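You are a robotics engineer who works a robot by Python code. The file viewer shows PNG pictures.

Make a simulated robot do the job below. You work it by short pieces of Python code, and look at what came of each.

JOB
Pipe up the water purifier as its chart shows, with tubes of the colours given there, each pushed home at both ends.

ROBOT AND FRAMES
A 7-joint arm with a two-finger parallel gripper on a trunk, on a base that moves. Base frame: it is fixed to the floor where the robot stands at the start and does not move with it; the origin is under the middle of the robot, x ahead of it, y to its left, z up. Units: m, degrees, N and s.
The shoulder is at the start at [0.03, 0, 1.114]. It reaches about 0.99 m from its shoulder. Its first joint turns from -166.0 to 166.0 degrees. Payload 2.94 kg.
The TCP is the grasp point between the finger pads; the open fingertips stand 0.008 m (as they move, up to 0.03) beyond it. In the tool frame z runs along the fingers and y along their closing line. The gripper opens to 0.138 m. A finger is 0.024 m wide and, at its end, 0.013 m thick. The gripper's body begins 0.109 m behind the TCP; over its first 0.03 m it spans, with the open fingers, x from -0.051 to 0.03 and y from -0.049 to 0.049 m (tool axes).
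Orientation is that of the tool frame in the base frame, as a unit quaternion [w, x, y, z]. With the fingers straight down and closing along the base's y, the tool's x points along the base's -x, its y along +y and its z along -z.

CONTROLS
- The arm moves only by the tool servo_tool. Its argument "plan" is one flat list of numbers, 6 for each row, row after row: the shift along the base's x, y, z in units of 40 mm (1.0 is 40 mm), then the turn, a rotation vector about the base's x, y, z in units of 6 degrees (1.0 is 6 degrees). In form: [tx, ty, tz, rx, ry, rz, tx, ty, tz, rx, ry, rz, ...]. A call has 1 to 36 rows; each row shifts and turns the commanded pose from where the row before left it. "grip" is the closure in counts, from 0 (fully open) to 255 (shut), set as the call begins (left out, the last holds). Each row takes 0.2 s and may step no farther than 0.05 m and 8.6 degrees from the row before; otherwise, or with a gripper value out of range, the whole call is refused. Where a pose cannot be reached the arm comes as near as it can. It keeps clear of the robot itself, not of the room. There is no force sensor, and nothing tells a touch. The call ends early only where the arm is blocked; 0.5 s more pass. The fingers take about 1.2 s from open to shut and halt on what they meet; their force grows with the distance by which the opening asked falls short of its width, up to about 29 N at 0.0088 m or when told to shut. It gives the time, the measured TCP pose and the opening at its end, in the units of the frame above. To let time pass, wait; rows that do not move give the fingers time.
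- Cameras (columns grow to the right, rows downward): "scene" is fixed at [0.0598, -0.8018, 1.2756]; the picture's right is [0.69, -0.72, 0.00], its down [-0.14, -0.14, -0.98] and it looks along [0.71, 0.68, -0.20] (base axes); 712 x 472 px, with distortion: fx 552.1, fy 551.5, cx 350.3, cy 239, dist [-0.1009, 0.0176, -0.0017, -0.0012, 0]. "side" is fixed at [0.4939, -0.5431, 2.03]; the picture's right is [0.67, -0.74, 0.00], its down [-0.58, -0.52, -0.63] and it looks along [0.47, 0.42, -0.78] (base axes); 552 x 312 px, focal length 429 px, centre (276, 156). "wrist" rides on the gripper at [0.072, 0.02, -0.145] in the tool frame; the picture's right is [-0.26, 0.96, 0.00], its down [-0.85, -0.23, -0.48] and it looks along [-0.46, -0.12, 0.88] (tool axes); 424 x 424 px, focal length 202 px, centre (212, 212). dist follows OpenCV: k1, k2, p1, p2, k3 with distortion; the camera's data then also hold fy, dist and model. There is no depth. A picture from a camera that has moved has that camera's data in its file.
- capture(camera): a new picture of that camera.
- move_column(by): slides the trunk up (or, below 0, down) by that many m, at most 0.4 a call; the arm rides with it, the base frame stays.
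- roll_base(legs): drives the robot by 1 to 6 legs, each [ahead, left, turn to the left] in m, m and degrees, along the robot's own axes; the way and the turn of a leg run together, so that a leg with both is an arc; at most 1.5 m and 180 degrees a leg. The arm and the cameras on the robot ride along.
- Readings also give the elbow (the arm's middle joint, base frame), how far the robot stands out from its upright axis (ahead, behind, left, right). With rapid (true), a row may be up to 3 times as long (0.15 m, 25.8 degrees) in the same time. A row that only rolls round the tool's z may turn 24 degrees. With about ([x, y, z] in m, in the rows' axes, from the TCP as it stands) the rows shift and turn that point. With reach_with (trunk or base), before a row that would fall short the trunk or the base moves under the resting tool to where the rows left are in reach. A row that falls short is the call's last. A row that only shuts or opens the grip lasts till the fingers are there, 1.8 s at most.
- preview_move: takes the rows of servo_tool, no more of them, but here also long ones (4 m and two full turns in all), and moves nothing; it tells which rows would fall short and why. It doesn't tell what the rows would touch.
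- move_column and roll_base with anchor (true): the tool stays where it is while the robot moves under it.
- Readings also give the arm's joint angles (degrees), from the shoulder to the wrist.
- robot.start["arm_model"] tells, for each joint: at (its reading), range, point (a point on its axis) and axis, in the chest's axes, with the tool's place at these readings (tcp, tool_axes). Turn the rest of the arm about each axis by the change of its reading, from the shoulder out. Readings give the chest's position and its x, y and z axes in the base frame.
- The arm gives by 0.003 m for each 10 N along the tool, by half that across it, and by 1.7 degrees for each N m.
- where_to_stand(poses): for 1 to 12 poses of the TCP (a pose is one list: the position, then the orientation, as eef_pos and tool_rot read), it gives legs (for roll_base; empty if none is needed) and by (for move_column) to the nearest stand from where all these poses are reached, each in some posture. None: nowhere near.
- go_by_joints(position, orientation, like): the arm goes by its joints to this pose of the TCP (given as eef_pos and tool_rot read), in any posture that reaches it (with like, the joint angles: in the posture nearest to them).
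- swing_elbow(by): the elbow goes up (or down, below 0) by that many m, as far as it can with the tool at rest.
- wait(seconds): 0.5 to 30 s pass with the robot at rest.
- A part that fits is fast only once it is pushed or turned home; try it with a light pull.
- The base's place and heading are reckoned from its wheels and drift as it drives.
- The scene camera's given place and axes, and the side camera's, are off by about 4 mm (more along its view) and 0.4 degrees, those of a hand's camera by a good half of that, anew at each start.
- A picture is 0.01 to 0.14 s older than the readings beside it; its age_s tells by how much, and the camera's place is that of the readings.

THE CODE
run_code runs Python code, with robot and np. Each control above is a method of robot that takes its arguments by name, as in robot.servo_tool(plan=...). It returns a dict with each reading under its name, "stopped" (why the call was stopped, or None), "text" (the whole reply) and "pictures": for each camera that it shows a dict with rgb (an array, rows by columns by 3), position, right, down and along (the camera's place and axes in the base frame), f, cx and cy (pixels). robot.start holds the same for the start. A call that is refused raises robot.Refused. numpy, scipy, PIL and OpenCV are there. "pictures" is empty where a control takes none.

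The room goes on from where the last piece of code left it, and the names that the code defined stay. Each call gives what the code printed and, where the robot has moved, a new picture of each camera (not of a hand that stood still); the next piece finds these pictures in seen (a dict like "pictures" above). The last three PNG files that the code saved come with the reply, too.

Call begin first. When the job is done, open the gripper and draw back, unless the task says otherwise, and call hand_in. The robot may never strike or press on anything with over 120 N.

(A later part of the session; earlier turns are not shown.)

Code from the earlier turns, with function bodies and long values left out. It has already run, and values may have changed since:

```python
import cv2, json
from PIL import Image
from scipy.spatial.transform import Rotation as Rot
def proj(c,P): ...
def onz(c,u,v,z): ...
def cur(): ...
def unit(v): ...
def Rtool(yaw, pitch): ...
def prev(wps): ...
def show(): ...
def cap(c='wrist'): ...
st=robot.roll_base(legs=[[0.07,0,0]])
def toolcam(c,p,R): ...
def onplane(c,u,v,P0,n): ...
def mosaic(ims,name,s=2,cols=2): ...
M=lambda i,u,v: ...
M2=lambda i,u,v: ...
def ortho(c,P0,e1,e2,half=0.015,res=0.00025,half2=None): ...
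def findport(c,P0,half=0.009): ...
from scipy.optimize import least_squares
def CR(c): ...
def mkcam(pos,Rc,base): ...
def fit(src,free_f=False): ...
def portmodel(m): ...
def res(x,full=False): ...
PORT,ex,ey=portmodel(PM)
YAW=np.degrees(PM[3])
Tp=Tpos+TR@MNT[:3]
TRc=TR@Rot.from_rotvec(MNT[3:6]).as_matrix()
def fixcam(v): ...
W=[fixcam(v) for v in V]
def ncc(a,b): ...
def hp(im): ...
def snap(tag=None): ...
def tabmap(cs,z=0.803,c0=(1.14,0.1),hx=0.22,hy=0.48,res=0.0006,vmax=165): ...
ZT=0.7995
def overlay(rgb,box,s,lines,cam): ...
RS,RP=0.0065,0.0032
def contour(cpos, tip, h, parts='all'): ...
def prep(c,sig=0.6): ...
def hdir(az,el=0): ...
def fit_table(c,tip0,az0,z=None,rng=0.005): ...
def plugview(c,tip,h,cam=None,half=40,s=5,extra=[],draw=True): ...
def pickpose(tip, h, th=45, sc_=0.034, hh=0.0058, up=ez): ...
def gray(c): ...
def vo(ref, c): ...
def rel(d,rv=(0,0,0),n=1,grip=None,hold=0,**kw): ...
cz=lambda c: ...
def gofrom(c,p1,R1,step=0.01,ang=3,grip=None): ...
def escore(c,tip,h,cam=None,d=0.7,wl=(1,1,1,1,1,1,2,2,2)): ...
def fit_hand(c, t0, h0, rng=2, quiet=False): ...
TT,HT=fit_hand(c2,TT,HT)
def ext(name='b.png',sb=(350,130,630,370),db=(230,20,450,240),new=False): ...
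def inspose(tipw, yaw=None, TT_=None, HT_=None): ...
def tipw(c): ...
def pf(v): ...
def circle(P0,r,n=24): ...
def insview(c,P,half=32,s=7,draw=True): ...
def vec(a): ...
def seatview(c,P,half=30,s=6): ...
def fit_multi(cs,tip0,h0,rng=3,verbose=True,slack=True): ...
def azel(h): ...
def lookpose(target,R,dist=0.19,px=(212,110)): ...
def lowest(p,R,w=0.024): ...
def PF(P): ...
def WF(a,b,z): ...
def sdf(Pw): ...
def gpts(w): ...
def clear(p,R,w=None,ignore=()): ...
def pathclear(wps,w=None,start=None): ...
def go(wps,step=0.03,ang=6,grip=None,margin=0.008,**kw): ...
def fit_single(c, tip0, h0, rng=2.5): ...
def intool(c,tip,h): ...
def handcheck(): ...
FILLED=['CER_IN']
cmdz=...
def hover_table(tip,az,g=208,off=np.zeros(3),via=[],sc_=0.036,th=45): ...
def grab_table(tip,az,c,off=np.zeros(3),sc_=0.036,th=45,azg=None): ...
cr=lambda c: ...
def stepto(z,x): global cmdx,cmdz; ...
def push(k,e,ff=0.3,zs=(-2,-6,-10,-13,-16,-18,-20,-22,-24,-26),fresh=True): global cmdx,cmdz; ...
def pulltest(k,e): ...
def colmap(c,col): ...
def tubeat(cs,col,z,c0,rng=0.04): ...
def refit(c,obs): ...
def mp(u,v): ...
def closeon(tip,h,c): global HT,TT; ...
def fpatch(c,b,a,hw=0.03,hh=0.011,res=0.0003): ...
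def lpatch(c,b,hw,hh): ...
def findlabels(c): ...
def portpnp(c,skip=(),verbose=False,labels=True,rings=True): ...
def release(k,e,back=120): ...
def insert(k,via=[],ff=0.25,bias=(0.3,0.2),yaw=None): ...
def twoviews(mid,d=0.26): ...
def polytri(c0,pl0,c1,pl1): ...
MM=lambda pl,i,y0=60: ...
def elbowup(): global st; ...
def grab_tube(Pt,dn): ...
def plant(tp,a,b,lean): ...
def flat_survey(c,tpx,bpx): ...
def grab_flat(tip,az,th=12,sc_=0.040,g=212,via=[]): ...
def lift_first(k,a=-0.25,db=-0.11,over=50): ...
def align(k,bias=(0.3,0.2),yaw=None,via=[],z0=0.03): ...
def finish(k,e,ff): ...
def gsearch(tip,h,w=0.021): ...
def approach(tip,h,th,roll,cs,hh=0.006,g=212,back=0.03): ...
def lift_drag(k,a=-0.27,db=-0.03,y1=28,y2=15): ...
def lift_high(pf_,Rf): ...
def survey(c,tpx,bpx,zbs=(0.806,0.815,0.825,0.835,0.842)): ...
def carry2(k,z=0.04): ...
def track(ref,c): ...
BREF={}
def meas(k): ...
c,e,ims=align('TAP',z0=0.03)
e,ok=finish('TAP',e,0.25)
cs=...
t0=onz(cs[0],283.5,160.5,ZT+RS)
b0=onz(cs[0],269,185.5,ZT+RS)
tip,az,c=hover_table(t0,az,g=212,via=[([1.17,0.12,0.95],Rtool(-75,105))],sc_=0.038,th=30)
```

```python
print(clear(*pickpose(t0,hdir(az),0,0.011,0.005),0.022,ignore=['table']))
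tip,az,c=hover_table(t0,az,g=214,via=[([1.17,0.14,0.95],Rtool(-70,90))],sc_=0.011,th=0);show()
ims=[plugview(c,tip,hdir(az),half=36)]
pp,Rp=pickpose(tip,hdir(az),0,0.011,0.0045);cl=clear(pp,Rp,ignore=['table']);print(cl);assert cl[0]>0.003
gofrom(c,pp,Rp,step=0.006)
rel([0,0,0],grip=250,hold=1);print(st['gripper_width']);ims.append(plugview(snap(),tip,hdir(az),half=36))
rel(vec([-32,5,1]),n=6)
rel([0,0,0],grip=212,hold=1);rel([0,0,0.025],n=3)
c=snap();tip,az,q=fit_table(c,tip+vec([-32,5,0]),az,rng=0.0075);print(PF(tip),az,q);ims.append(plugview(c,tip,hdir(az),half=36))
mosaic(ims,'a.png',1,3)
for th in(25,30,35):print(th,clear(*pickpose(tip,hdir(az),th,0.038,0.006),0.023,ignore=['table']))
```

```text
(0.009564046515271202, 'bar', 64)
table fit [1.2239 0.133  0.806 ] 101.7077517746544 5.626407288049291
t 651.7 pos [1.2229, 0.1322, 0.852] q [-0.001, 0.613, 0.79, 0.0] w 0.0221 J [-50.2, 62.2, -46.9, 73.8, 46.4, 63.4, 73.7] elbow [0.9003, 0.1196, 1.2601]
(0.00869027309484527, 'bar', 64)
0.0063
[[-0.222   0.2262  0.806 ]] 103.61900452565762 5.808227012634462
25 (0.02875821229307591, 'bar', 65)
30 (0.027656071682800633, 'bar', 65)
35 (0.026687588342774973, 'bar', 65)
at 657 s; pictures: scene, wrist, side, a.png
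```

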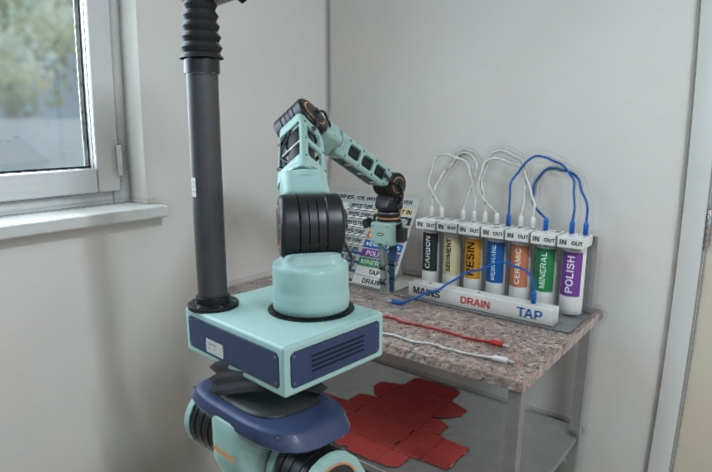

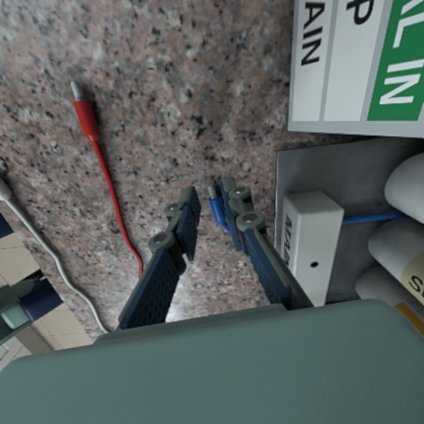

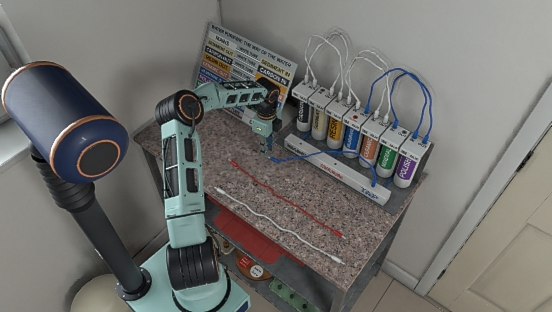

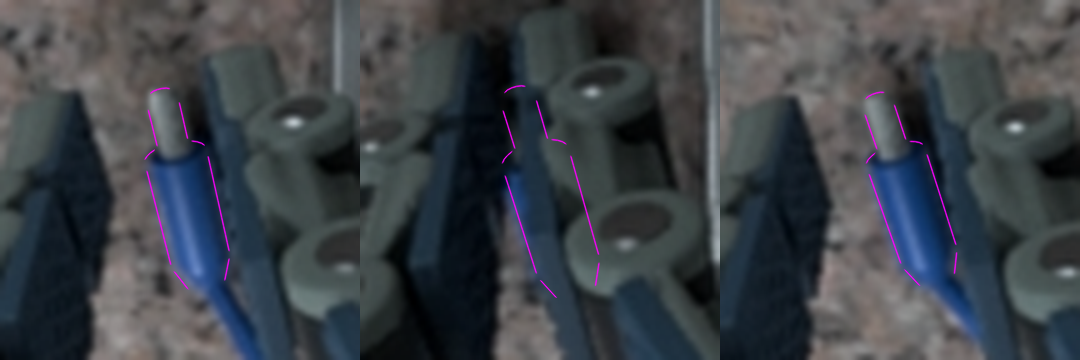

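```python
pp,Rp=pickpose(tip,hdir(az),30,0.038,0.006)
go([(pp+[0,0,0.022],Rp)],step=0.015,ang=4,margin=0.005)
c=snap();tip,az,q=fit_table(c,tip,az);print(tip,az,q)
ims=grab_table(tip,az,c,sc_=0.038,th=30)
mosaic(ims,'a.png',1,3);show()
P=PORT['MIN_OUT'];p,R=cur()
wps=[(p+[-0.005,-0.04,0.07],Rtool(-72,112)),(WF(-0.24,0.03,1.02),Rtool(-45,80)),inspose(WF(-0.22,-0.08,1.06),YAW-10),inspose(P+[0,0,0.04]-ex*0.13),inspose(P+[0,0,0.02]-ex*0.05)]
print(prev(wps),pathclear(wps))
```

```text
[1.1889 0.1354 0.806 ] 104.82835523461505 6.058090564326804
(0.028133339068792944, 'bar', 65)
near [0.0214 0.0006 0.0469] corner 0.004433110763008896
down (array([ 0.0242, -0.0006,  0.0439]), array([ 0.8657, -0.002 ,  0.5005])) corner 0.0004702095890889435
width 0.0122
hand fit [-0.513  -1.0112 -0.7292] 5.603475029424119
[ 0.0237 -0.0009  0.0437] [ 0.8655 -0.023   0.5004]
corner closed 7.62794983941717e-05
hand fit [ 2.5078  0.2029 -0.0296] 4.301644793801086
width 0.0
t 663.0 pos [1.1957, 0.0938, 0.8617] q [-0.203, 0.598, 0.759, 0.161] w 0.0 J [-29.9, 54.2, -32.8, 86.5, 63.3, 68.1, 46.1] elbow [0.9474, 0.0179, 1.3026]
every row is in reach (0.0351521706832606, 'table', 4)
at 663 s; pictures: scene, wrist, side, a.png
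```

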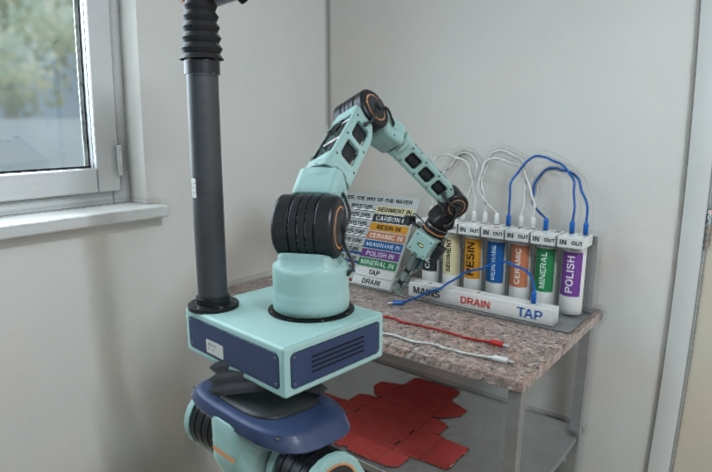

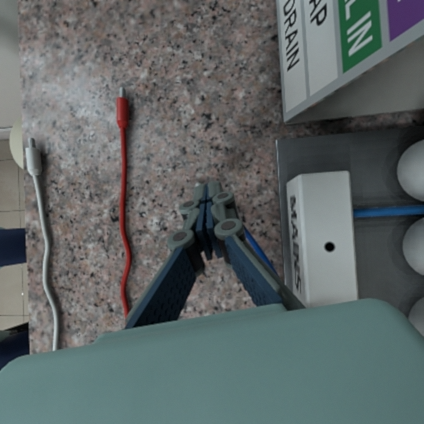

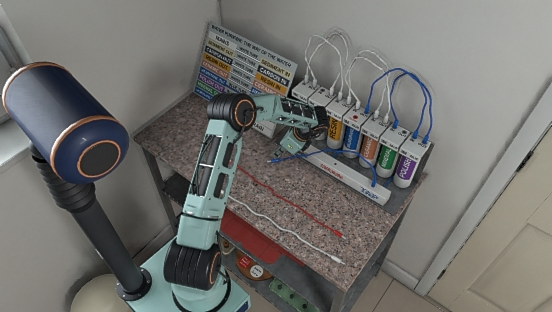

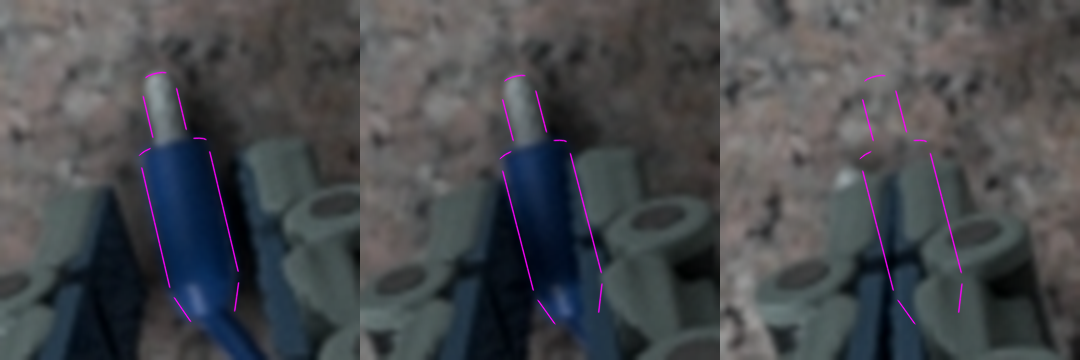

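```python
rel([0,0,0],grip=210,hold=1)
c=snap();tip,az,q=fit_table(c,tip,az,rng=0.0075);print(tip,az,q);ims=[plugview(c,tip,hdir(az),half=36)]
pp,Rp=pickpose(tip,hdir(az),30,0.037,0.006)
gofrom(c,pp+[0,0,0.002],Rp,step=0.008)
ref=snap();print('corner',cz(ref)[2]-ZT)
for i in range(6):
    rel([0,0,-0.001]);c=snap();o=vo(ref,c)
    print(i,round((cz(c)[2]-ZT)*1e3,1),((cz(o)-cz(ref))*1000).round(2),round(o['err'],2))
ims.append(plugview(o,tip,hdir(az),half=36));mosaic(ims,'a.png',1,2)
```

```text
[1.1809 0.1261 0.806 ] 111.48082996585066 4.95913490471975
corner 0.0008932001337464968
0 1.3 [-0.14 -0.31  0.68] 0.02
1 0.2 [-0.02 -0.32 -0.34] 0.03
2 -0.1 [ 0.07 -0.38 -0.63] 0.08
3 -0.6 [ 0.1  -0.43 -0.93] 0.02
4 0.1 [ 0.12 -0.43 -0.97] 0.04
5 0.1 [ 0.12 -0.43 -0.98] 0.02
at 668 s; pictures: scene, wrist, side, a.png
```

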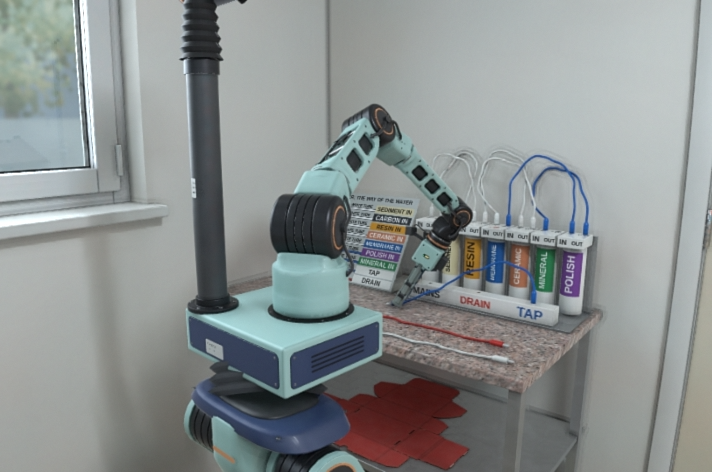

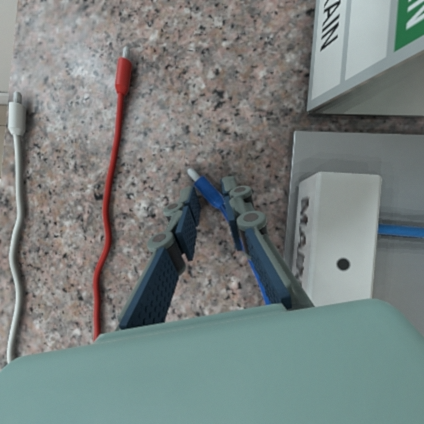

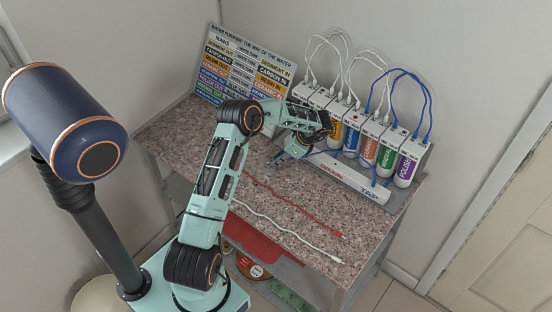

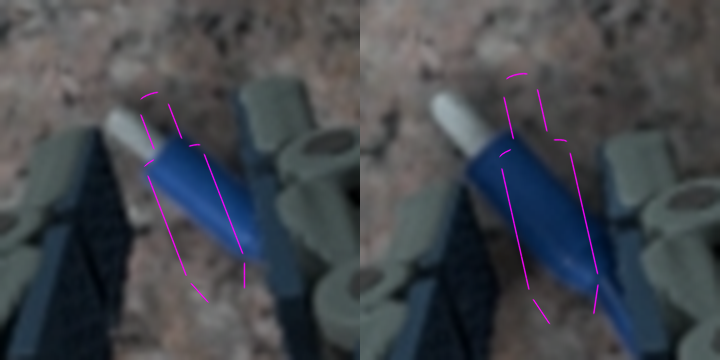

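```python
rel([0,0,0.035],n=4,grip=200)
c=snap();Image.fromarray(overlay(c['rgb'],(150,140,270,260),6,[],c)).save('b.png')
def fit_any(c,mid0,rng=0.012):
    best=[]
    for az_ in range(0,360,10):
        for a in np.arange(-rng,rng+1e-6,0.002):
            for b in np.arange(-rng,rng+1e-6,0.002):
                t=np.array([mid0[0]+a,mid0[1]+b,ZT+RS])+hdir(az_)*0.025
                if abs((az_-AZ0+180)%360-180)<=50:best.append((escore(c,t,hdir(az_),d=1.4),az_,tuple(t)))
    best.sort(reverse=True)
    return max((fit_table(c,np.array(b[2]),b[1],rng=0.00125) for b in best[:3]),key=lambda r_:r_[2])
AZ0=130
tip,az,q=fit_any(c,tip-hdir(az)*0.025);print(PF(tip),az,q)
Image.fromarray(plugview(c,tip,hdir(az),half=36)).save('a.png')
for th in(20,25,30,35):print(th,clear(*pickpose(tip,hdir(az),th,0.038,0.006),0.023,ignore=['table']))
```

```text
[[-0.2465  0.2135  0.806 ]] 141.2135128838054 6.525723276864788
20 (0.03148735949785542, 'bar', 65)
25 (0.0275767764640237, 'bar', 65)
30 (0.007290207815538283, 'heads', 115)
35 (-0.013898690643457313, 'heads', 115)
at 669 s; pictures: scene, wrist, side, b.png, a.png
```

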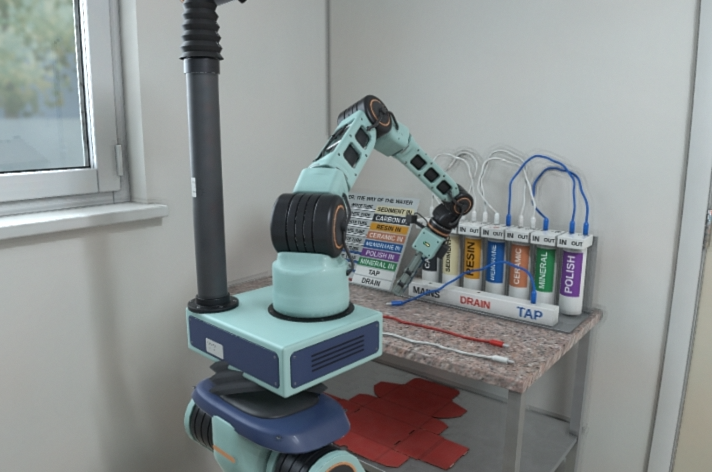

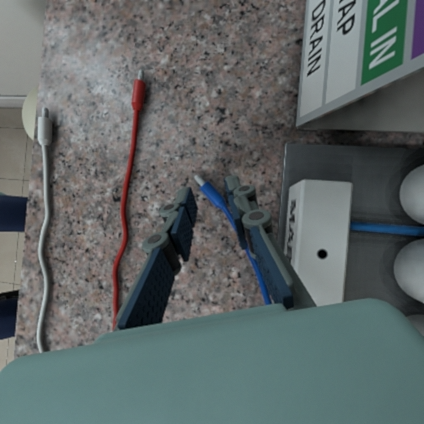

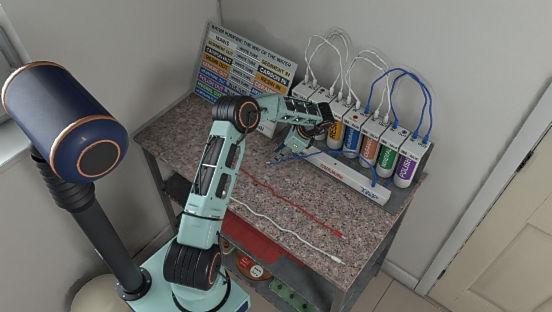

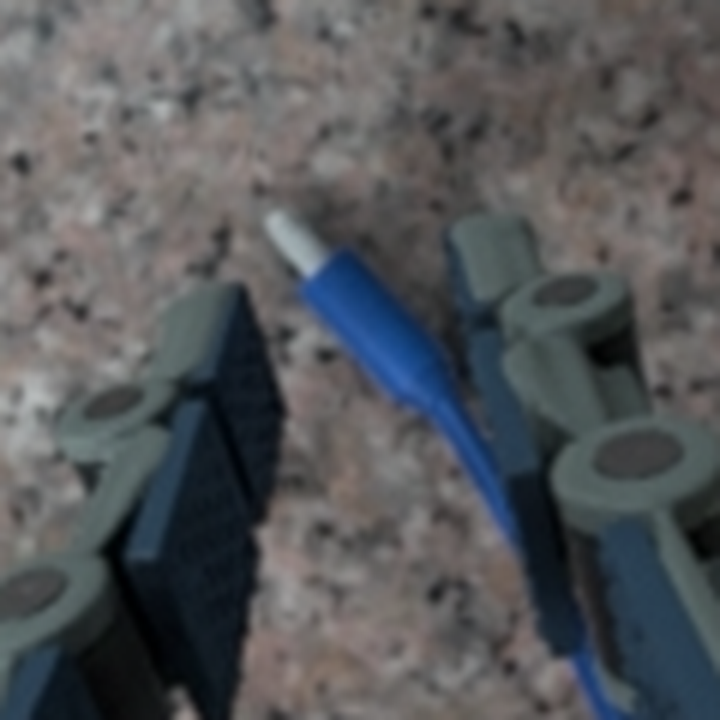

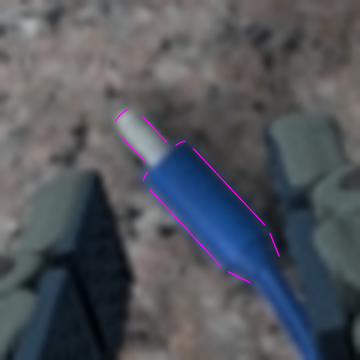

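```python
pp,Rp=pickpose(tip,hdir(az),15,0.040,0.006)
go([(pp+[0,0,0.022],Rp)],step=0.015,ang=4,margin=0.005,grip=210)
c=snap();tip,az,q=fit_table(c,tip,az,rng=0.00375);print(tip,az,q);assert q>5.8
pp,Rp=pickpose(tip,hdir(az),15,0.040,0.006);gofrom(c,pp+[0,0,0.004],Rp,step=0.006)
c=snap();tip,az,q=fit_table(c,tip,az,rng=0.00125);pp,Rp=pickpose(tip,hdir(az),15,0.040,0.0075);gofrom(c,pp,Rp,step=0.004)
c=snap();tip,az,q=fit_table(c,tip,az,rng=0.00125);print('down',intool(c,tip,hdir(az)),'corner',cz(c)[2]-ZT,q)
ims=[plugview(c,tip,hdir(az),half=36),closeon(tip,hdir(az),c)];print('corner',cz(W[-1])[2]-ZT)
for dz in(0.004,0.006,0.015):
    rel([0,0,dz],n=2,hold=1);ims.append(handcheck())
mosaic(ims,'a.png',1,5)
```

```text
[1.1671 0.1205 0.806 ] 141.65712463733362 6.279827806907292
down (array([ 0.0283, -0.    ,  0.0346]), array([0.9665, 0.0071, 0.2565])) corner 0.0006086302247114705 6.01701821675096
width 0.0124
hand fit [-0.7924 -0.7265 -0.2848] 7.228901181969677
[ 0.0276 -0.0004  0.0344] [ 0.9665 -0.0098  0.2565]
corner 0.0005678348766526842
hand fit [-0.0282 -0.2239 -0.0457] 6.599521964958991
width 0.0124
hand fit [-0.238   0.1293 -0.0253] 6.4370699856621085
width 0.0124
hand fit [-0.1655  0.1482 -0.1283] 6.991251802125205
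width 0.0124
at 676 s; pictures: scene, wrist, side, a.png
```

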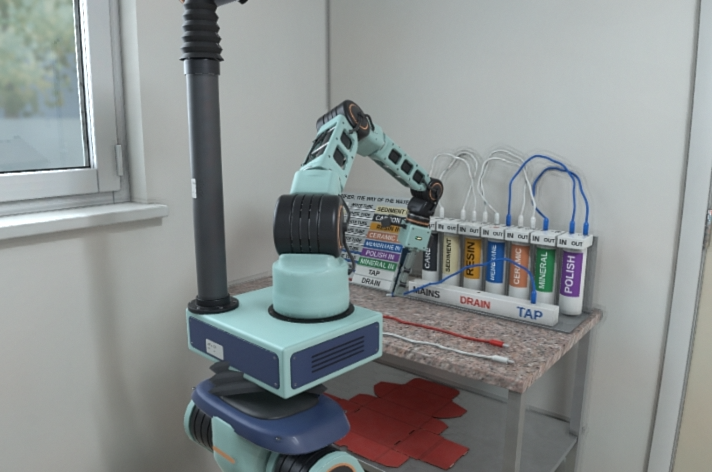

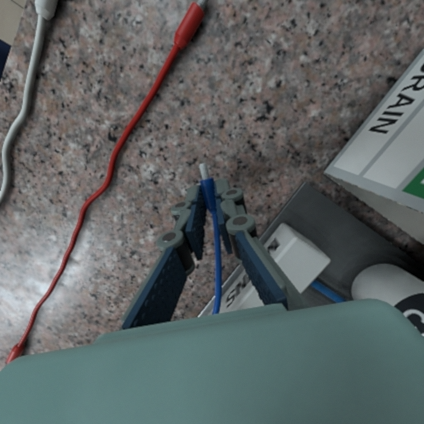

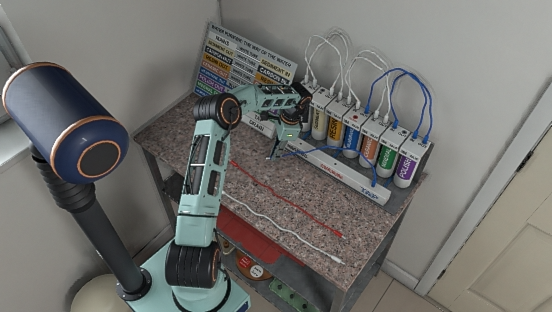

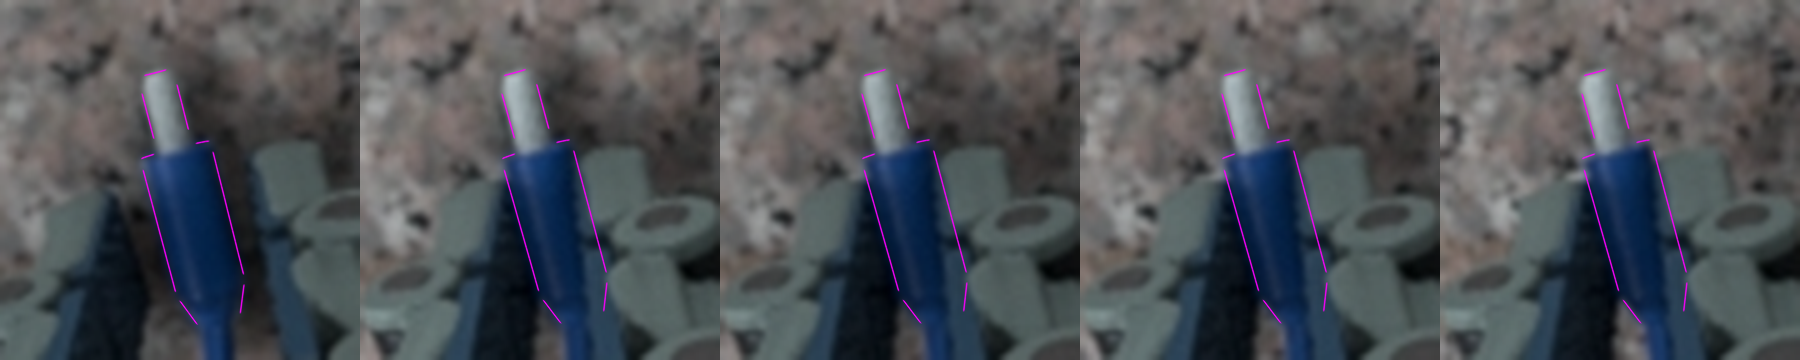

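```python
P=PORT['MIN_OUT'];p,R=cur()
wps=[(p+[0.0,-0.03,0.06],Rtool(-32,92)),(WF(-0.24,0.08,1.0),Rtool(-20,55)),inspose(WF(-0.19,-0.01,1.06),YAW-12),inspose(WF(-0.10,-0.09,1.055),YAW-8)]
print(prev(wps),pathclear(wps));go(wps,step=0.02,ang=4);show()
Image.fromarray(handcheck()).save('a.png');ext(new=True,sb=(420,120,650,340),db=(280,30,470,230))
```

```text
every row is in reach (0.02976503170963074, 'table', 60)
t 683.3 pos [1.3054, -0.1712, 1.0903] q [0.609, 0.037, 0.792, -0.019] w 0.0124 J [-43.9, 33.9, -57.6, 126.8, -15.2, -46.4, 37.9] elbow [0.8455, 0.0101, 1.4028]
hand fit [-0.3507  0.3478  0.0576] 6.854663639001755
width 0.0124
at 683 s; pictures: scene, wrist, side, a.png, b.png
```

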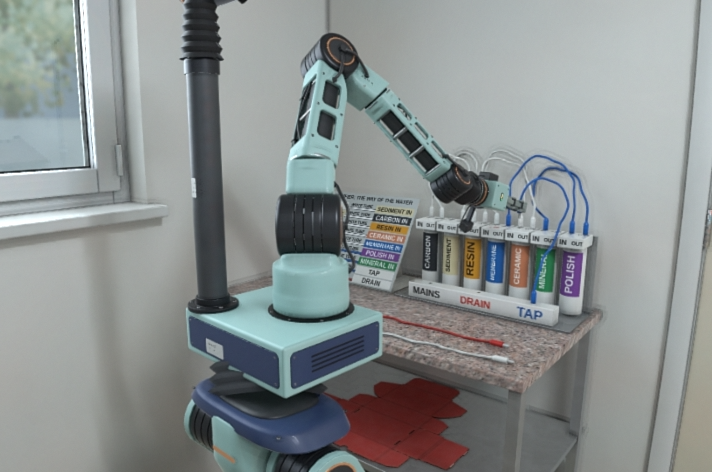

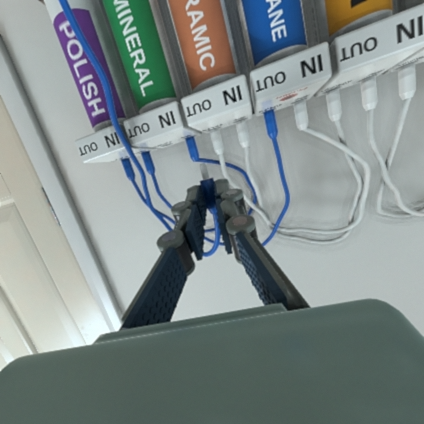

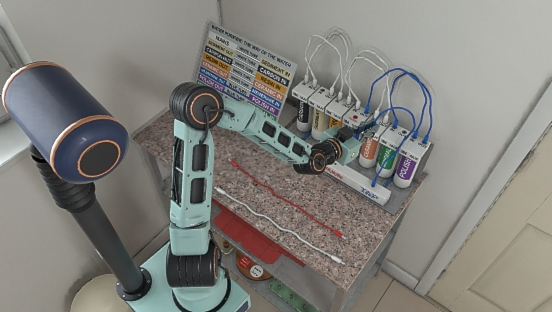

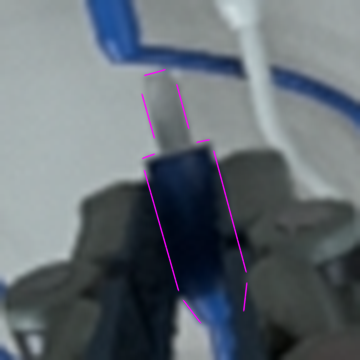

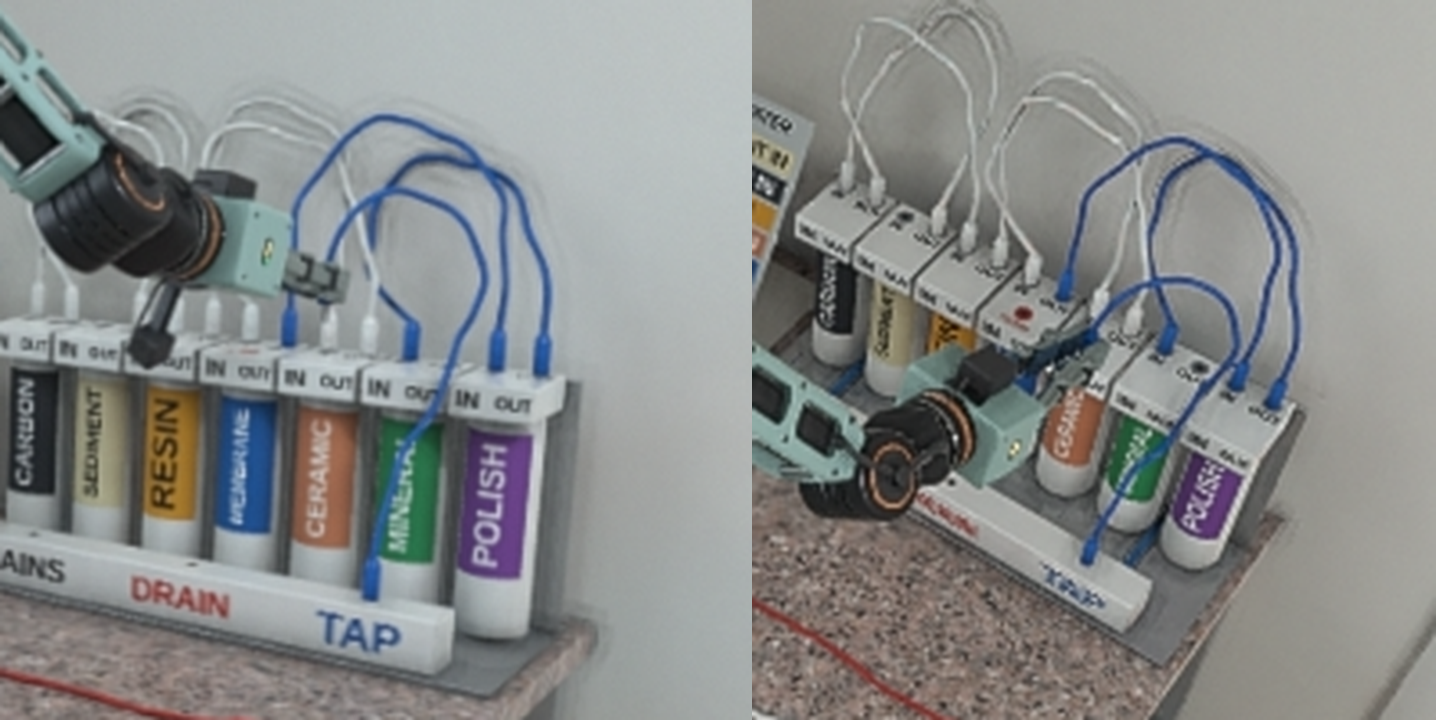

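```python
TT[1]=-0.0002
go([inspose(WF(-0.04,-0.105,1.05),YAW-5),inspose(P+[0,0,0.025]-ex*0.035)],step=0.01,ang=3)
c,e,ims=align('MIN_OUT',z0=0);portpnp(W[-1],FILLED,True)
mosaic(ims,'a.png',1,3);ext(new=True,sb=(420,120,650,340),db=(280,30,470,230))
```

```text
hover [ 0.556   0.7734 11.5352] [ 0.0002  0.0015 -1.    ]
near [0.2309 0.5086 5.0119]
pnp 0 6 [-0.3776  0.4116 -0.255 ] res 0.017894261330212657
at 689 s; pictures: scene, wrist, side, a.png, b.png
```

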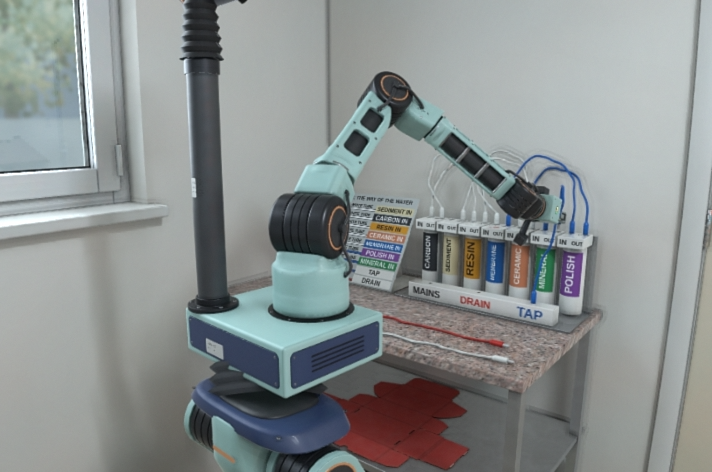

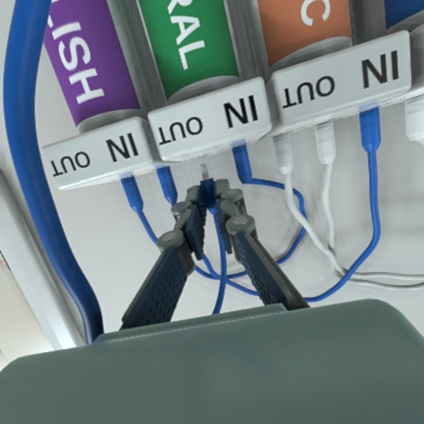

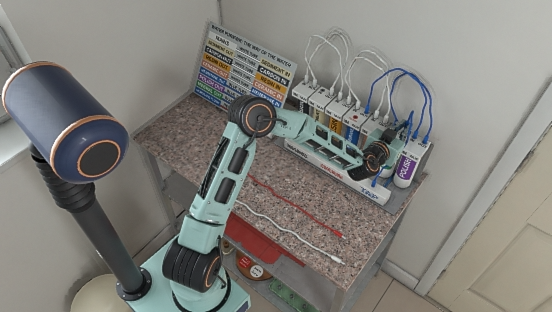

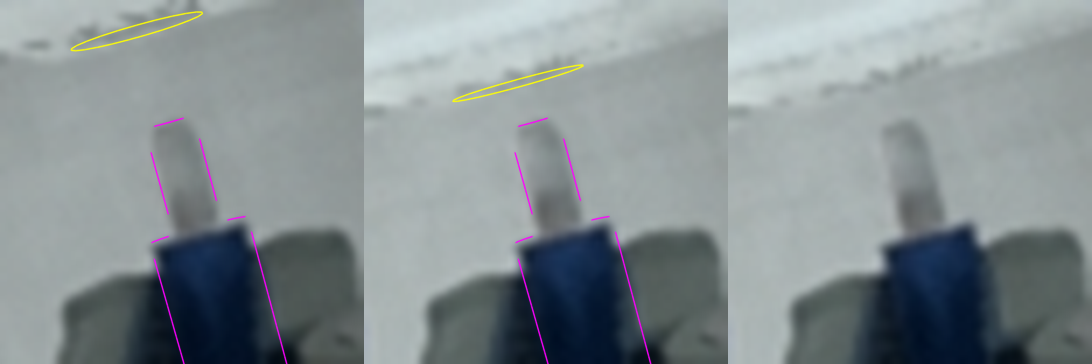

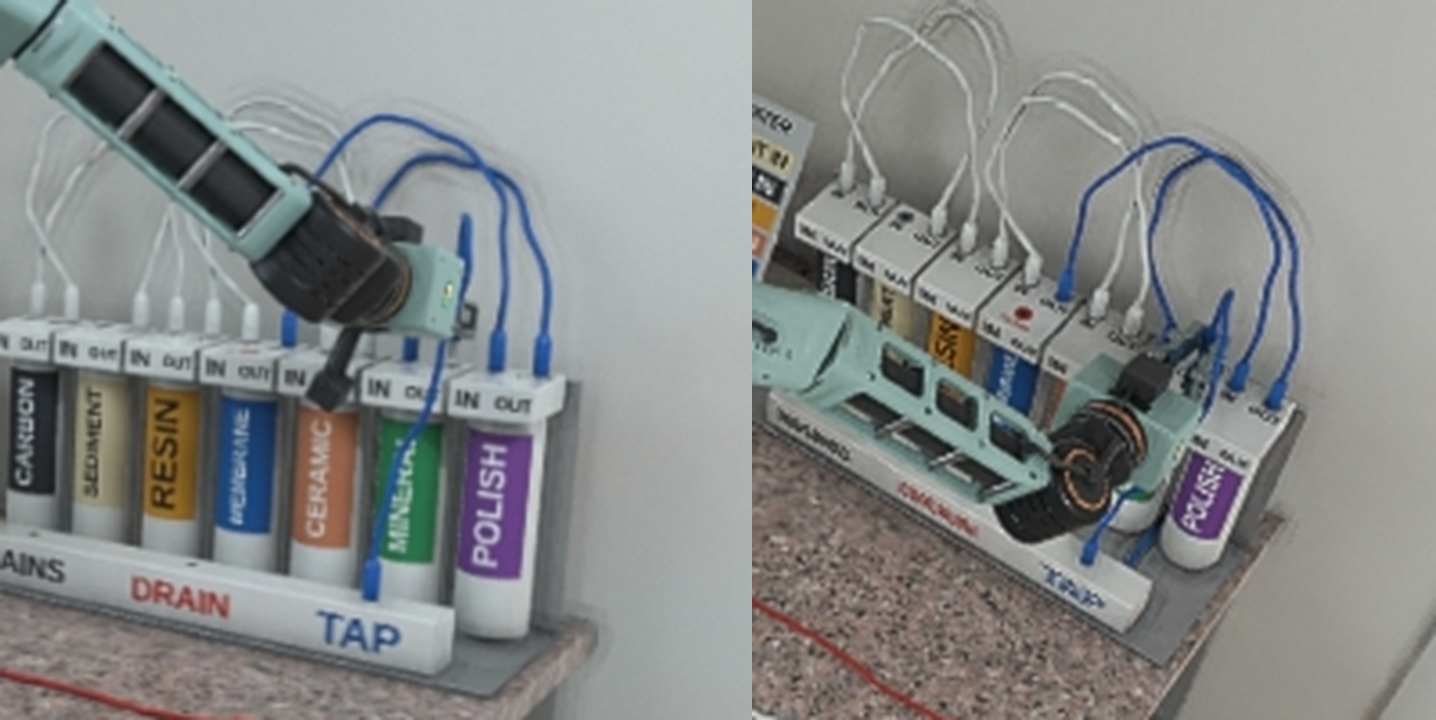

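```python
def release(k,e,back=120,side=0):
    rel(vec([0,0,e[2]-cmdz]),n=2)
    rel([0,0,0],grip=216)
    R=cur()[1];f=unit(R[:,2]*[1,1,0])
    rel(-f*0.03+[0,0,0.008],n=4)
    FILLED.append(k);P=PORT[k]
    if side:rel(ey*side*1e-3,n=3)
    if R[2,2]>-0.6: go([(P-ex*0.065+ey*side*1e-3+[0,0,0.06],Rtool(YAW,42))],step=0.015,ang=4,margin=0.004)
    c=portpnp(snap(),skip=FILLED);im=seatview(c,P)
    rel(-f*back*1e-3+[0,0,0.03],n=7)
    return im
def finish(k,e,ff,side=0):
    c,e,im2,ok=push(k,e,ff=ff)
    if ok:
        c,e,ok=pulltest(k,e);im2.append(insview(c,PORT[k],20,6,draw=False))
    print('OK' if ok else 'FAILED');ims=im2[:2]+im2[-3:]
    if ok:ims.append(cv2.resize(release(k,e,side=side),(240,240)))
    mosaic(ims,'a.png',1,6);return e,ok
e,ok=finish('MIN_OUT',e,0.12,side=10)
if ok:
    go([([1.15,-0.15,1.08],Rtool(YAW,55))]);elbowup()
    tip,az,c=hover_table([1.11,-0.277],-87,g=210,via=[([1.1,-0.2,1.0],Rtool(50,95))],sc_=0.035);show()
    Image.fromarray(plugview(c,tip,hdir(az),half=36)).save('b.png')
```

```text
cmd -2 0.0 [ 0.4  0.4 -1.8] [-0.006 -0.005] | cmd -6 0.0 [ 0.6 -0.1 -4.1] [-0.003 -0.005] | cmd -10 -0.4 [ 0.6 -0.1 -7.9] [ 0.001 -0.005] | cmd -13 -0.3 [ 0.7 -0.  -8.6] [ 0.007 -0.004] | cmd -16 -0.6 [ 0.7 -0.  -9.5] [ 0.012 -0.005] | cmd -18 -0.7 [  0.7  -0.1 -10. ] [ 0.013 -0.004] | cmd -20 -0.9 [  0.7  -0.  -10.3] [ 0.018 -0.005] | cmd -22 -1.1 [  0.7  -0.  -14.3] [ 0.014 -0.005] | cmd -24 -0.9 [  0.7  -0.  -14.6] [ 0.016 -0.005] | 
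pull: cmd -10.6 [  0.5  -0.1 -14.3]
OK
table fit [ 1.1114 -0.2741  0.806 ] -86.05389108239068 6.949138455242541
t 711.8 pos [1.1084, -0.2297, 0.8525] q [0.263, 0.671, -0.635, 0.278] w 0.0244 J [-63.0, 77.4, -69.7, 114.4, -139.3, -37.8, 68.1] elbow [0.8604, 0.1831, 1.1827]
at 712 s; pictures: scene, wrist, side, a.png, b.png
```

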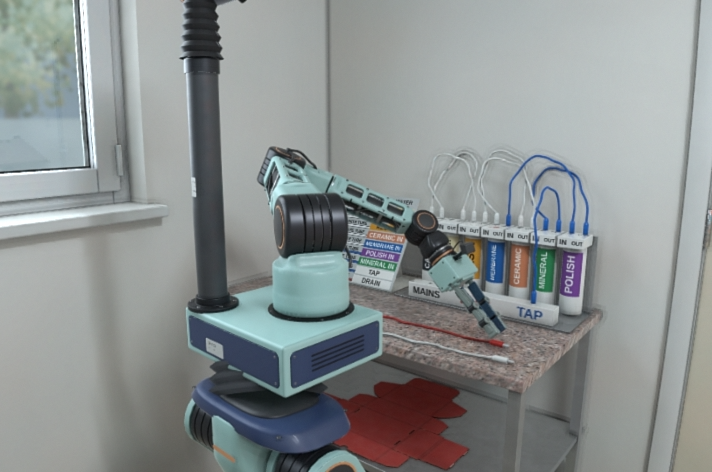

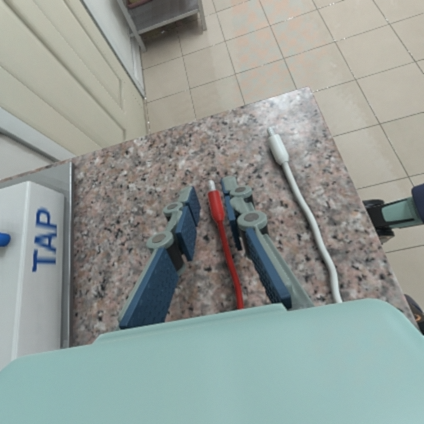

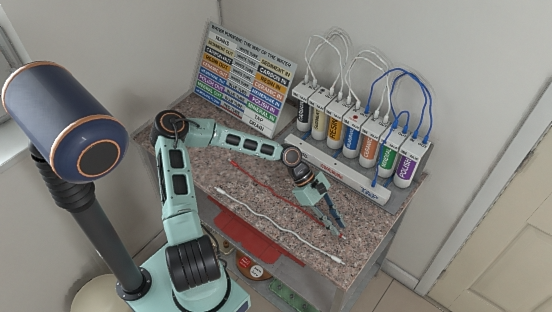

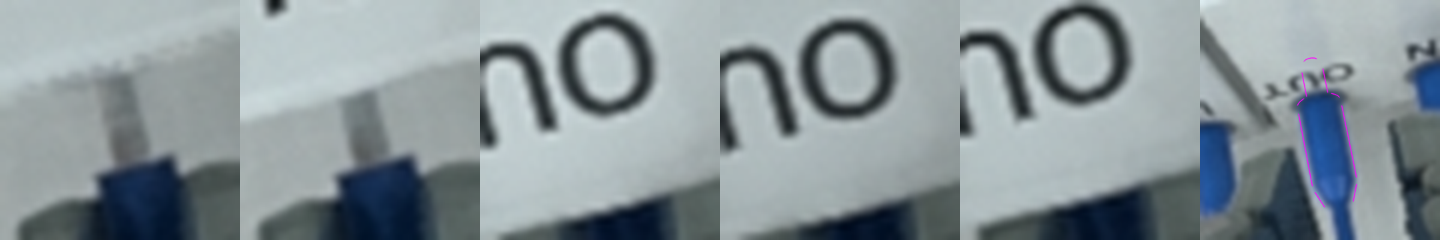

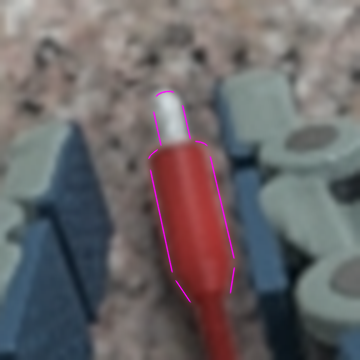

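```python
show()
print({k:(v if not isinstance(v,dict) else '...') for k,v in st.items() if k not in ('text','pictures')})
```

```text
t 711.8 pos [1.1084, -0.2297, 0.8525] q [0.263, 0.671, -0.635, 0.278] w 0.0244 J [-63.0, 77.4, -69.7, 114.4, -139.3, -37.8, 68.1] elbow [0.8604, 0.1831, 1.1827]
{'stopped': None, 'time': 711.8, 'eef_pos': [1.1084, -0.2297, 0.8525], 'tool_rot': [0.263, 0.671, -0.635, 0.278], 'gripper_width': 0.0244, 'joint angles': [-63.0, 77.4, -69.7, 114.4, -139.3, -37.8, 68.1], 'elbow': [0.8604, 0.1831, 1.1827], "joints allow a turn about the tool's z of": [120.0, -260.0], 'trunk travel left (down, up)': [-0.334, 0.12], 'robot x, y, heading': [0.6435, -0.1192, -0.4], 'stands out': [0.514, 0.283, 0.376, 0.283], 'chest position': [0.6389, -0.1169, 1.1143], 'chest axes': [[1.0, -0.0063, 0.0001], [0.0063, 1.0, 0.0001], [-0.0001, -0.0001, 1.0]]}
at 712 s; pictures: none, as the robot has not moved
```

```python
p,R=cur()
go([(p+[-0.02,0,0.10],R),(p+[-0.03,0,0.18],R)],step=0.03)
show()
p,R=cur()
print(robot.start['arm_model'])
```

```text
t 713.7 pos [1.0792, -0.2292, 1.0325] q [0.261, 0.672, -0.635, 0.276] w 0.0244 J [-72.8, 69.9, -96.1, 118.6, -144.9, -53.9, 53.2] elbow [0.8022, 0.1932, 1.2387]
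{'at': [34.83, -3.77, -8.58, 126.2, -0.66, 57.52, -43.03], 'range': [[-164.0, 164.0], [-84.0, 118.0], [-147.0, 147.0], [2.0, 147.0], [-164.0, 164.0], [-115.0, 115.0], [-172.0, 172.0]], 'point': [[0.03, 0.0, -0.14], [0.03, 0.0, 0.0], [0.0242, 0.0041, 0.1078], [0.0354, -0.0099, 0.3614], [0.1176, -0.0872, 0.3302], [0.2643, -0.2243, 0.2024], [0.2643, -0.2243, 0.1324]], 'axis': [[0.0, 0.0, -1.0], [0.5712, 0.8208, 0.0], [-0.054, 0.0376, 0.9978], [0.687, 0.7266, 0.0098], [0.6167, -0.5757, -0.5369], [0.6825, 0.7309, 0.0001], [0.0001, 0.0, -1.0]], 'slides': [False, False, False, False, False, False, False], 'tcp': [0.2644, -0.2243, -0.0696], 'tool_axes': [[-1.0, 0.0001, -0.0001], [0.0001, 1.0, 0.0], [0.0001, 0.0, -1.0]]}
at 714 s; pictures: scene, wrist, side
```

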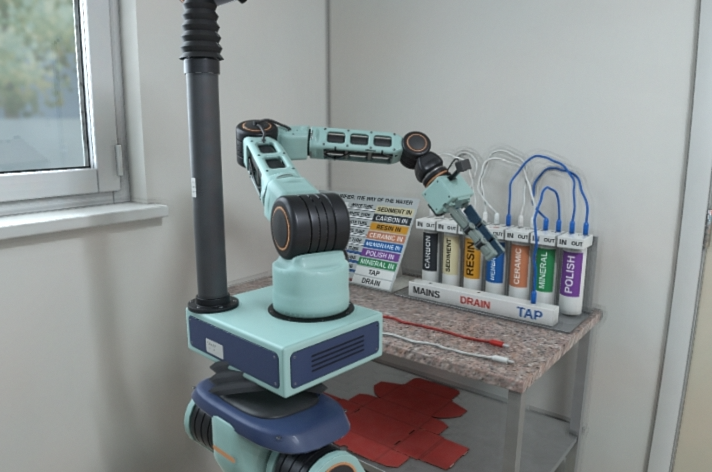

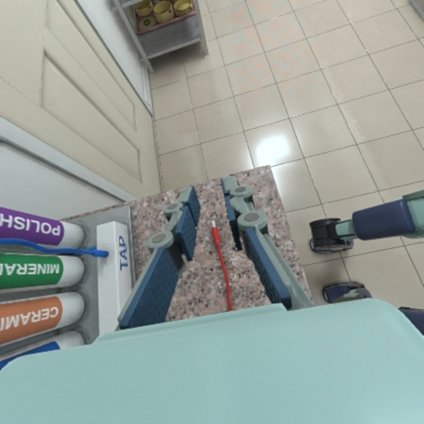

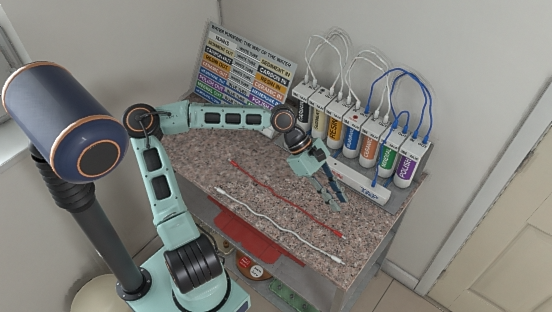

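```python
p,R=cur()
go([(np.array([1.02,-0.22,1.05]),R)],step=0.03);show()
p,R=cur()
q=Rot.from_matrix(R).as_quat();q=[float(q[3]),float(q[0]),float(q[1]),float(q[2])]
try:
    st=robot.go_by_joints(position=[1.03,-0.22,1.04],orientation=q,like=[-26,40,-15,112,-35,50,-43])
    print(st['text'][:600])
except robot.Refused as e_: print(e_)
show()
```

```text
t 714.7 pos [1.0187, -0.2196, 1.0488] q [0.261, 0.672, -0.635, 0.277] w 0.0244 J [-81.8, 72.4, -103.8, 128.0, -143.8, -55.9, 48.2] elbow [0.7528, 0.2169, 1.2328]
it found no way there; nothing moved
t 714.7 pos [1.0187, -0.2196, 1.0488] q [0.261, 0.672, -0.635, 0.277] w 0.0244 J [-81.8, 72.4, -103.8, 128.0, -143.8, -55.9, 48.2] elbow [0.7528, 0.2169, 1.2328]
at 715 s; pictures: scene, wrist, side
```

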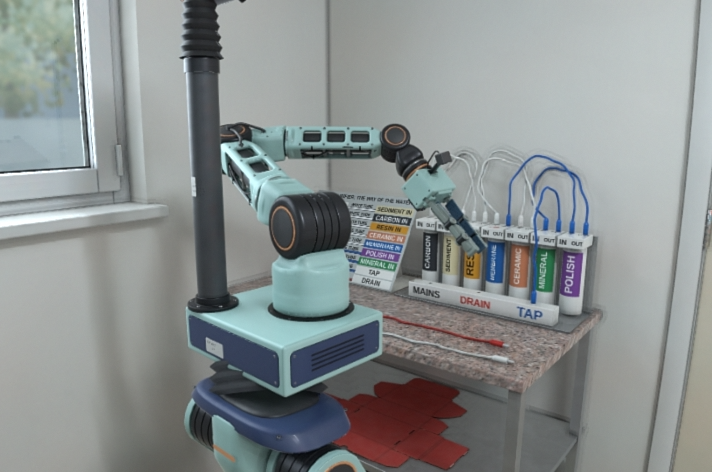

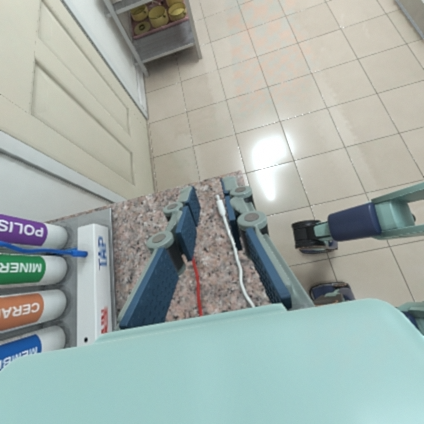

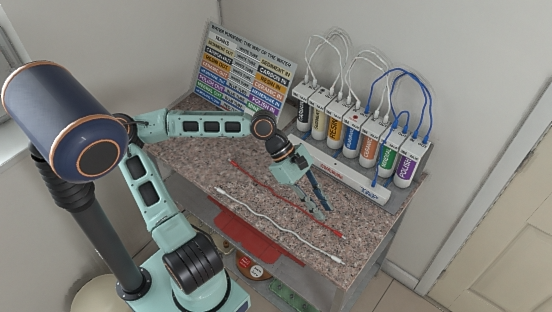

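```python
AM=robot.start['arm_model']
def FK(J,pts=False):
    Rr=np.eye(3);t=np.zeros(3);P=[]
    for i in range(7):
        ax=np.array(AM['axis'][i]);pt=np.array(AM['point'][i])
        P.append(Rr@pt+t)
        Ri=Rot.from_rotvec(unit(ax)*np.radians(J[i]-AM['at'][i])).as_matrix()
        t=t+Rr@(pt-Ri@pt);Rr=Rr@Ri
    C=np.array(st['chest axes']).T;o=np.array(st['chest position'])
    p=o+C@(Rr@np.array(AM['tcp'])+t);R=C@Rr@np.array(AM['tool_axes']).T
    if pts:return p,R,np.array([o+C@x for x in P])
    return p,R
J=st['joint angles'];print(FK(J,True),cur())
print(FK([-26,49,-15,102,-45,50,-43],True))
def yp(R):return np.degrees(np.arctan2(-R[0,1],R[1,1])).round(1),azel(R[:,2])
print(yp(cur()[1]),yp(FK([-26,49,-15,102,-45,50,-43])[1]))
```

```text
(array([ 1.0193, -0.2186,  1.0491]), array([[ 0.0384, -0.9984,  0.0416],
       [-0.7086, -0.0566, -0.7033],
       [ 0.7046, -0.0025, -0.7096]]), array([[ 0.6692, -0.1175,  0.9752],
       [ 0.6692, -0.1175,  1.1152],
       [ 0.6845, -0.0157,  1.1479],
       [ 0.7528,  0.2144,  1.2319],
       [ 0.8506,  0.1512,  1.244 ],
       [ 1.008 , -0.0273,  1.2422],
       [ 1.0109, -0.0766,  1.1925]])) (array([ 1.0187, -0.2196,  1.0488]), array([[ 0.0398, -0.9984,  0.0408],
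       [-0.7091, -0.057 , -0.7028],
       [ 0.704 , -0.001 , -0.7102]]))
(array([ 1.1617, -0.1894,  0.8538]), array([[ 0.0417, -0.9982,  0.0445],
       [-0.7047, -0.0609, -0.707 ],
       [ 0.7083, -0.0018, -0.7059]]), array([[ 0.6692, -0.1175,  0.9752],
       [ 0.6692, -0.1175,  1.1152],
       [ 0.7427, -0.0822,  1.1861],
       [ 0.9375,  0.0014,  1.3264],
       [ 1.0242,  0.0095,  1.2481],
       [ 1.1496,  0.0029,  1.0459],
       [ 1.1527, -0.0466,  0.9965]]))
(np.float64(93.3), (np.float64(-86.67497924485068), np.float64(-45.25128612967696))) (np.float64(93.5), (np.float64(-86.40216493224078), np.float64(-44.899946205373276)))
at 715 s; pictures: none, as the robot has not moved
```

```python
def q4(R):
    q=Rot.from_matrix(R).as_quat();return [float(q[3]),float(q[0]),float(q[1]),float(q[2])]
def gj(Jt,do=True):
    global st
    J0=np.array(st['joint angles']);Jt=np.array(Jt,float)
    ps=[FK(J0+(Jt-J0)*s) for s in np.linspace(0,1,9)]
    print('max x',max(p[0] for p,R in ps).round(3),'min z',min(p[2] for p,R in ps).round(3),'clear',min(clear(p,R) for p,R in ps),'end',ps[-1][0])
    if do:
        p,R=ps[-1]
        st=robot.go_by_joints(position=[float(x) for x in p],orientation=q4(R),like=[float(x) for x in Jt]);show()
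gj([-60,50,-70,125,-140,-15,48],do=False)
gj([-60,50,-70,125,-60,20,-30],do=False)
gj([-30,30,-20,120,-45,50,-43],do=False)
for Jt in ([-60,50,-70,125,-140,-15,48],[-60,50,-70,125,-60,20,-30],[-30,30,-20,120,-45,50,-43]):print(FK(Jt)[0],yp(FK(Jt)[1]))
```

```text
max x 1.151 min z 0.94 clear (0.10484554897467602, 'table', 60) end [ 1.1505 -0.2406  0.94  ]
max x 1.202 min z 1.017 clear (0.13231796393612205, 'heads', 4) end [ 1.1517 -0.321   1.0376]
max x 1.194 min z 0.921 clear (0.07538371800219072, 'bar', 4) end [ 1.0783 -0.214   0.9369]
[ 1.1505 -0.2406  0.94  ] (np.float64(107.2), (np.float64(-57.67759303597445), np.float64(-49.294378299047104)))
[ 1.1517 -0.321   1.0376] (np.float64(105.1), (np.float64(-67.34801313897891), np.float64(-23.549600122302145)))
[ 1.0783 -0.214   0.9369] (np.float64(90.2), (np.float64(-88.41594887208747), np.float64(-46.58503703230873)))
at 715 s; pictures: none, as the robot has not moved
```

```python
for Jt in ([-65,42,-70,125,-140,-15,48],[-65,42,-70,125,-100,0.5,10],[-55,35,-55,125,-55,20,-35],[-30,20,-20,120,-45,50,-43]):
    try: gj(Jt)
    except robot.Refused as e_: print(e_)
```

```text
max x 1.169 min z 0.96 clear (0.11812432817618286, 'bar', 4) end [ 1.1693 -0.1774  0.9608]
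t 716.5 pos [1.1701, -0.1773, 0.9594] q [0.038, 0.751, -0.577, 0.319] w 0.0244 J [-66.0, 43.8, -71.9, 124.5, -135.8, -17.1, 44.5] elbow [0.8044, 0.1041, 1.3673]
max x 1.219 min z 0.96 clear (0.11140547697047434, 'heads', 4) end [ 1.2185 -0.1978  1.0089]
t 718.0 pos [1.2195, -0.1967, 1.008] q [0.007, 0.708, -0.55, 0.443] w 0.0244 J [-65.0, 42.7, -70.1, 124.8, -105.4, 0.1, 16.0] elbow [0.804, 0.0993, 1.3721]
max x 1.218 min z 0.977 clear (0.1118992075895893, 'heads', 4) end [ 1.1613 -0.2331  0.977 ]
t 719.8 pos [1.1608, -0.2332, 0.9771] q [0.108, 0.677, -0.608, 0.4] w 0.0244 J [-55.0, 34.6, -54.8, 125.3, -56.1, 20.1, -34.2] elbow [0.8188, 0.0461, 1.3991]
max x 1.16 min z 0.968 clear (0.13249469174124606, 'table', 60) end [ 1.1001 -0.2013  0.9921]
t 721.5 pos [1.1003, -0.2007, 0.9925] q [-0.174, -0.644, 0.686, -0.29] w 0.0244 J [-29.5, 19.7, -19.4, 120.2, -45.3, 50.2, -42.8] elbow [0.8053, -0.051, 1.4425]
at 721 s; pictures: scene, wrist, side
```

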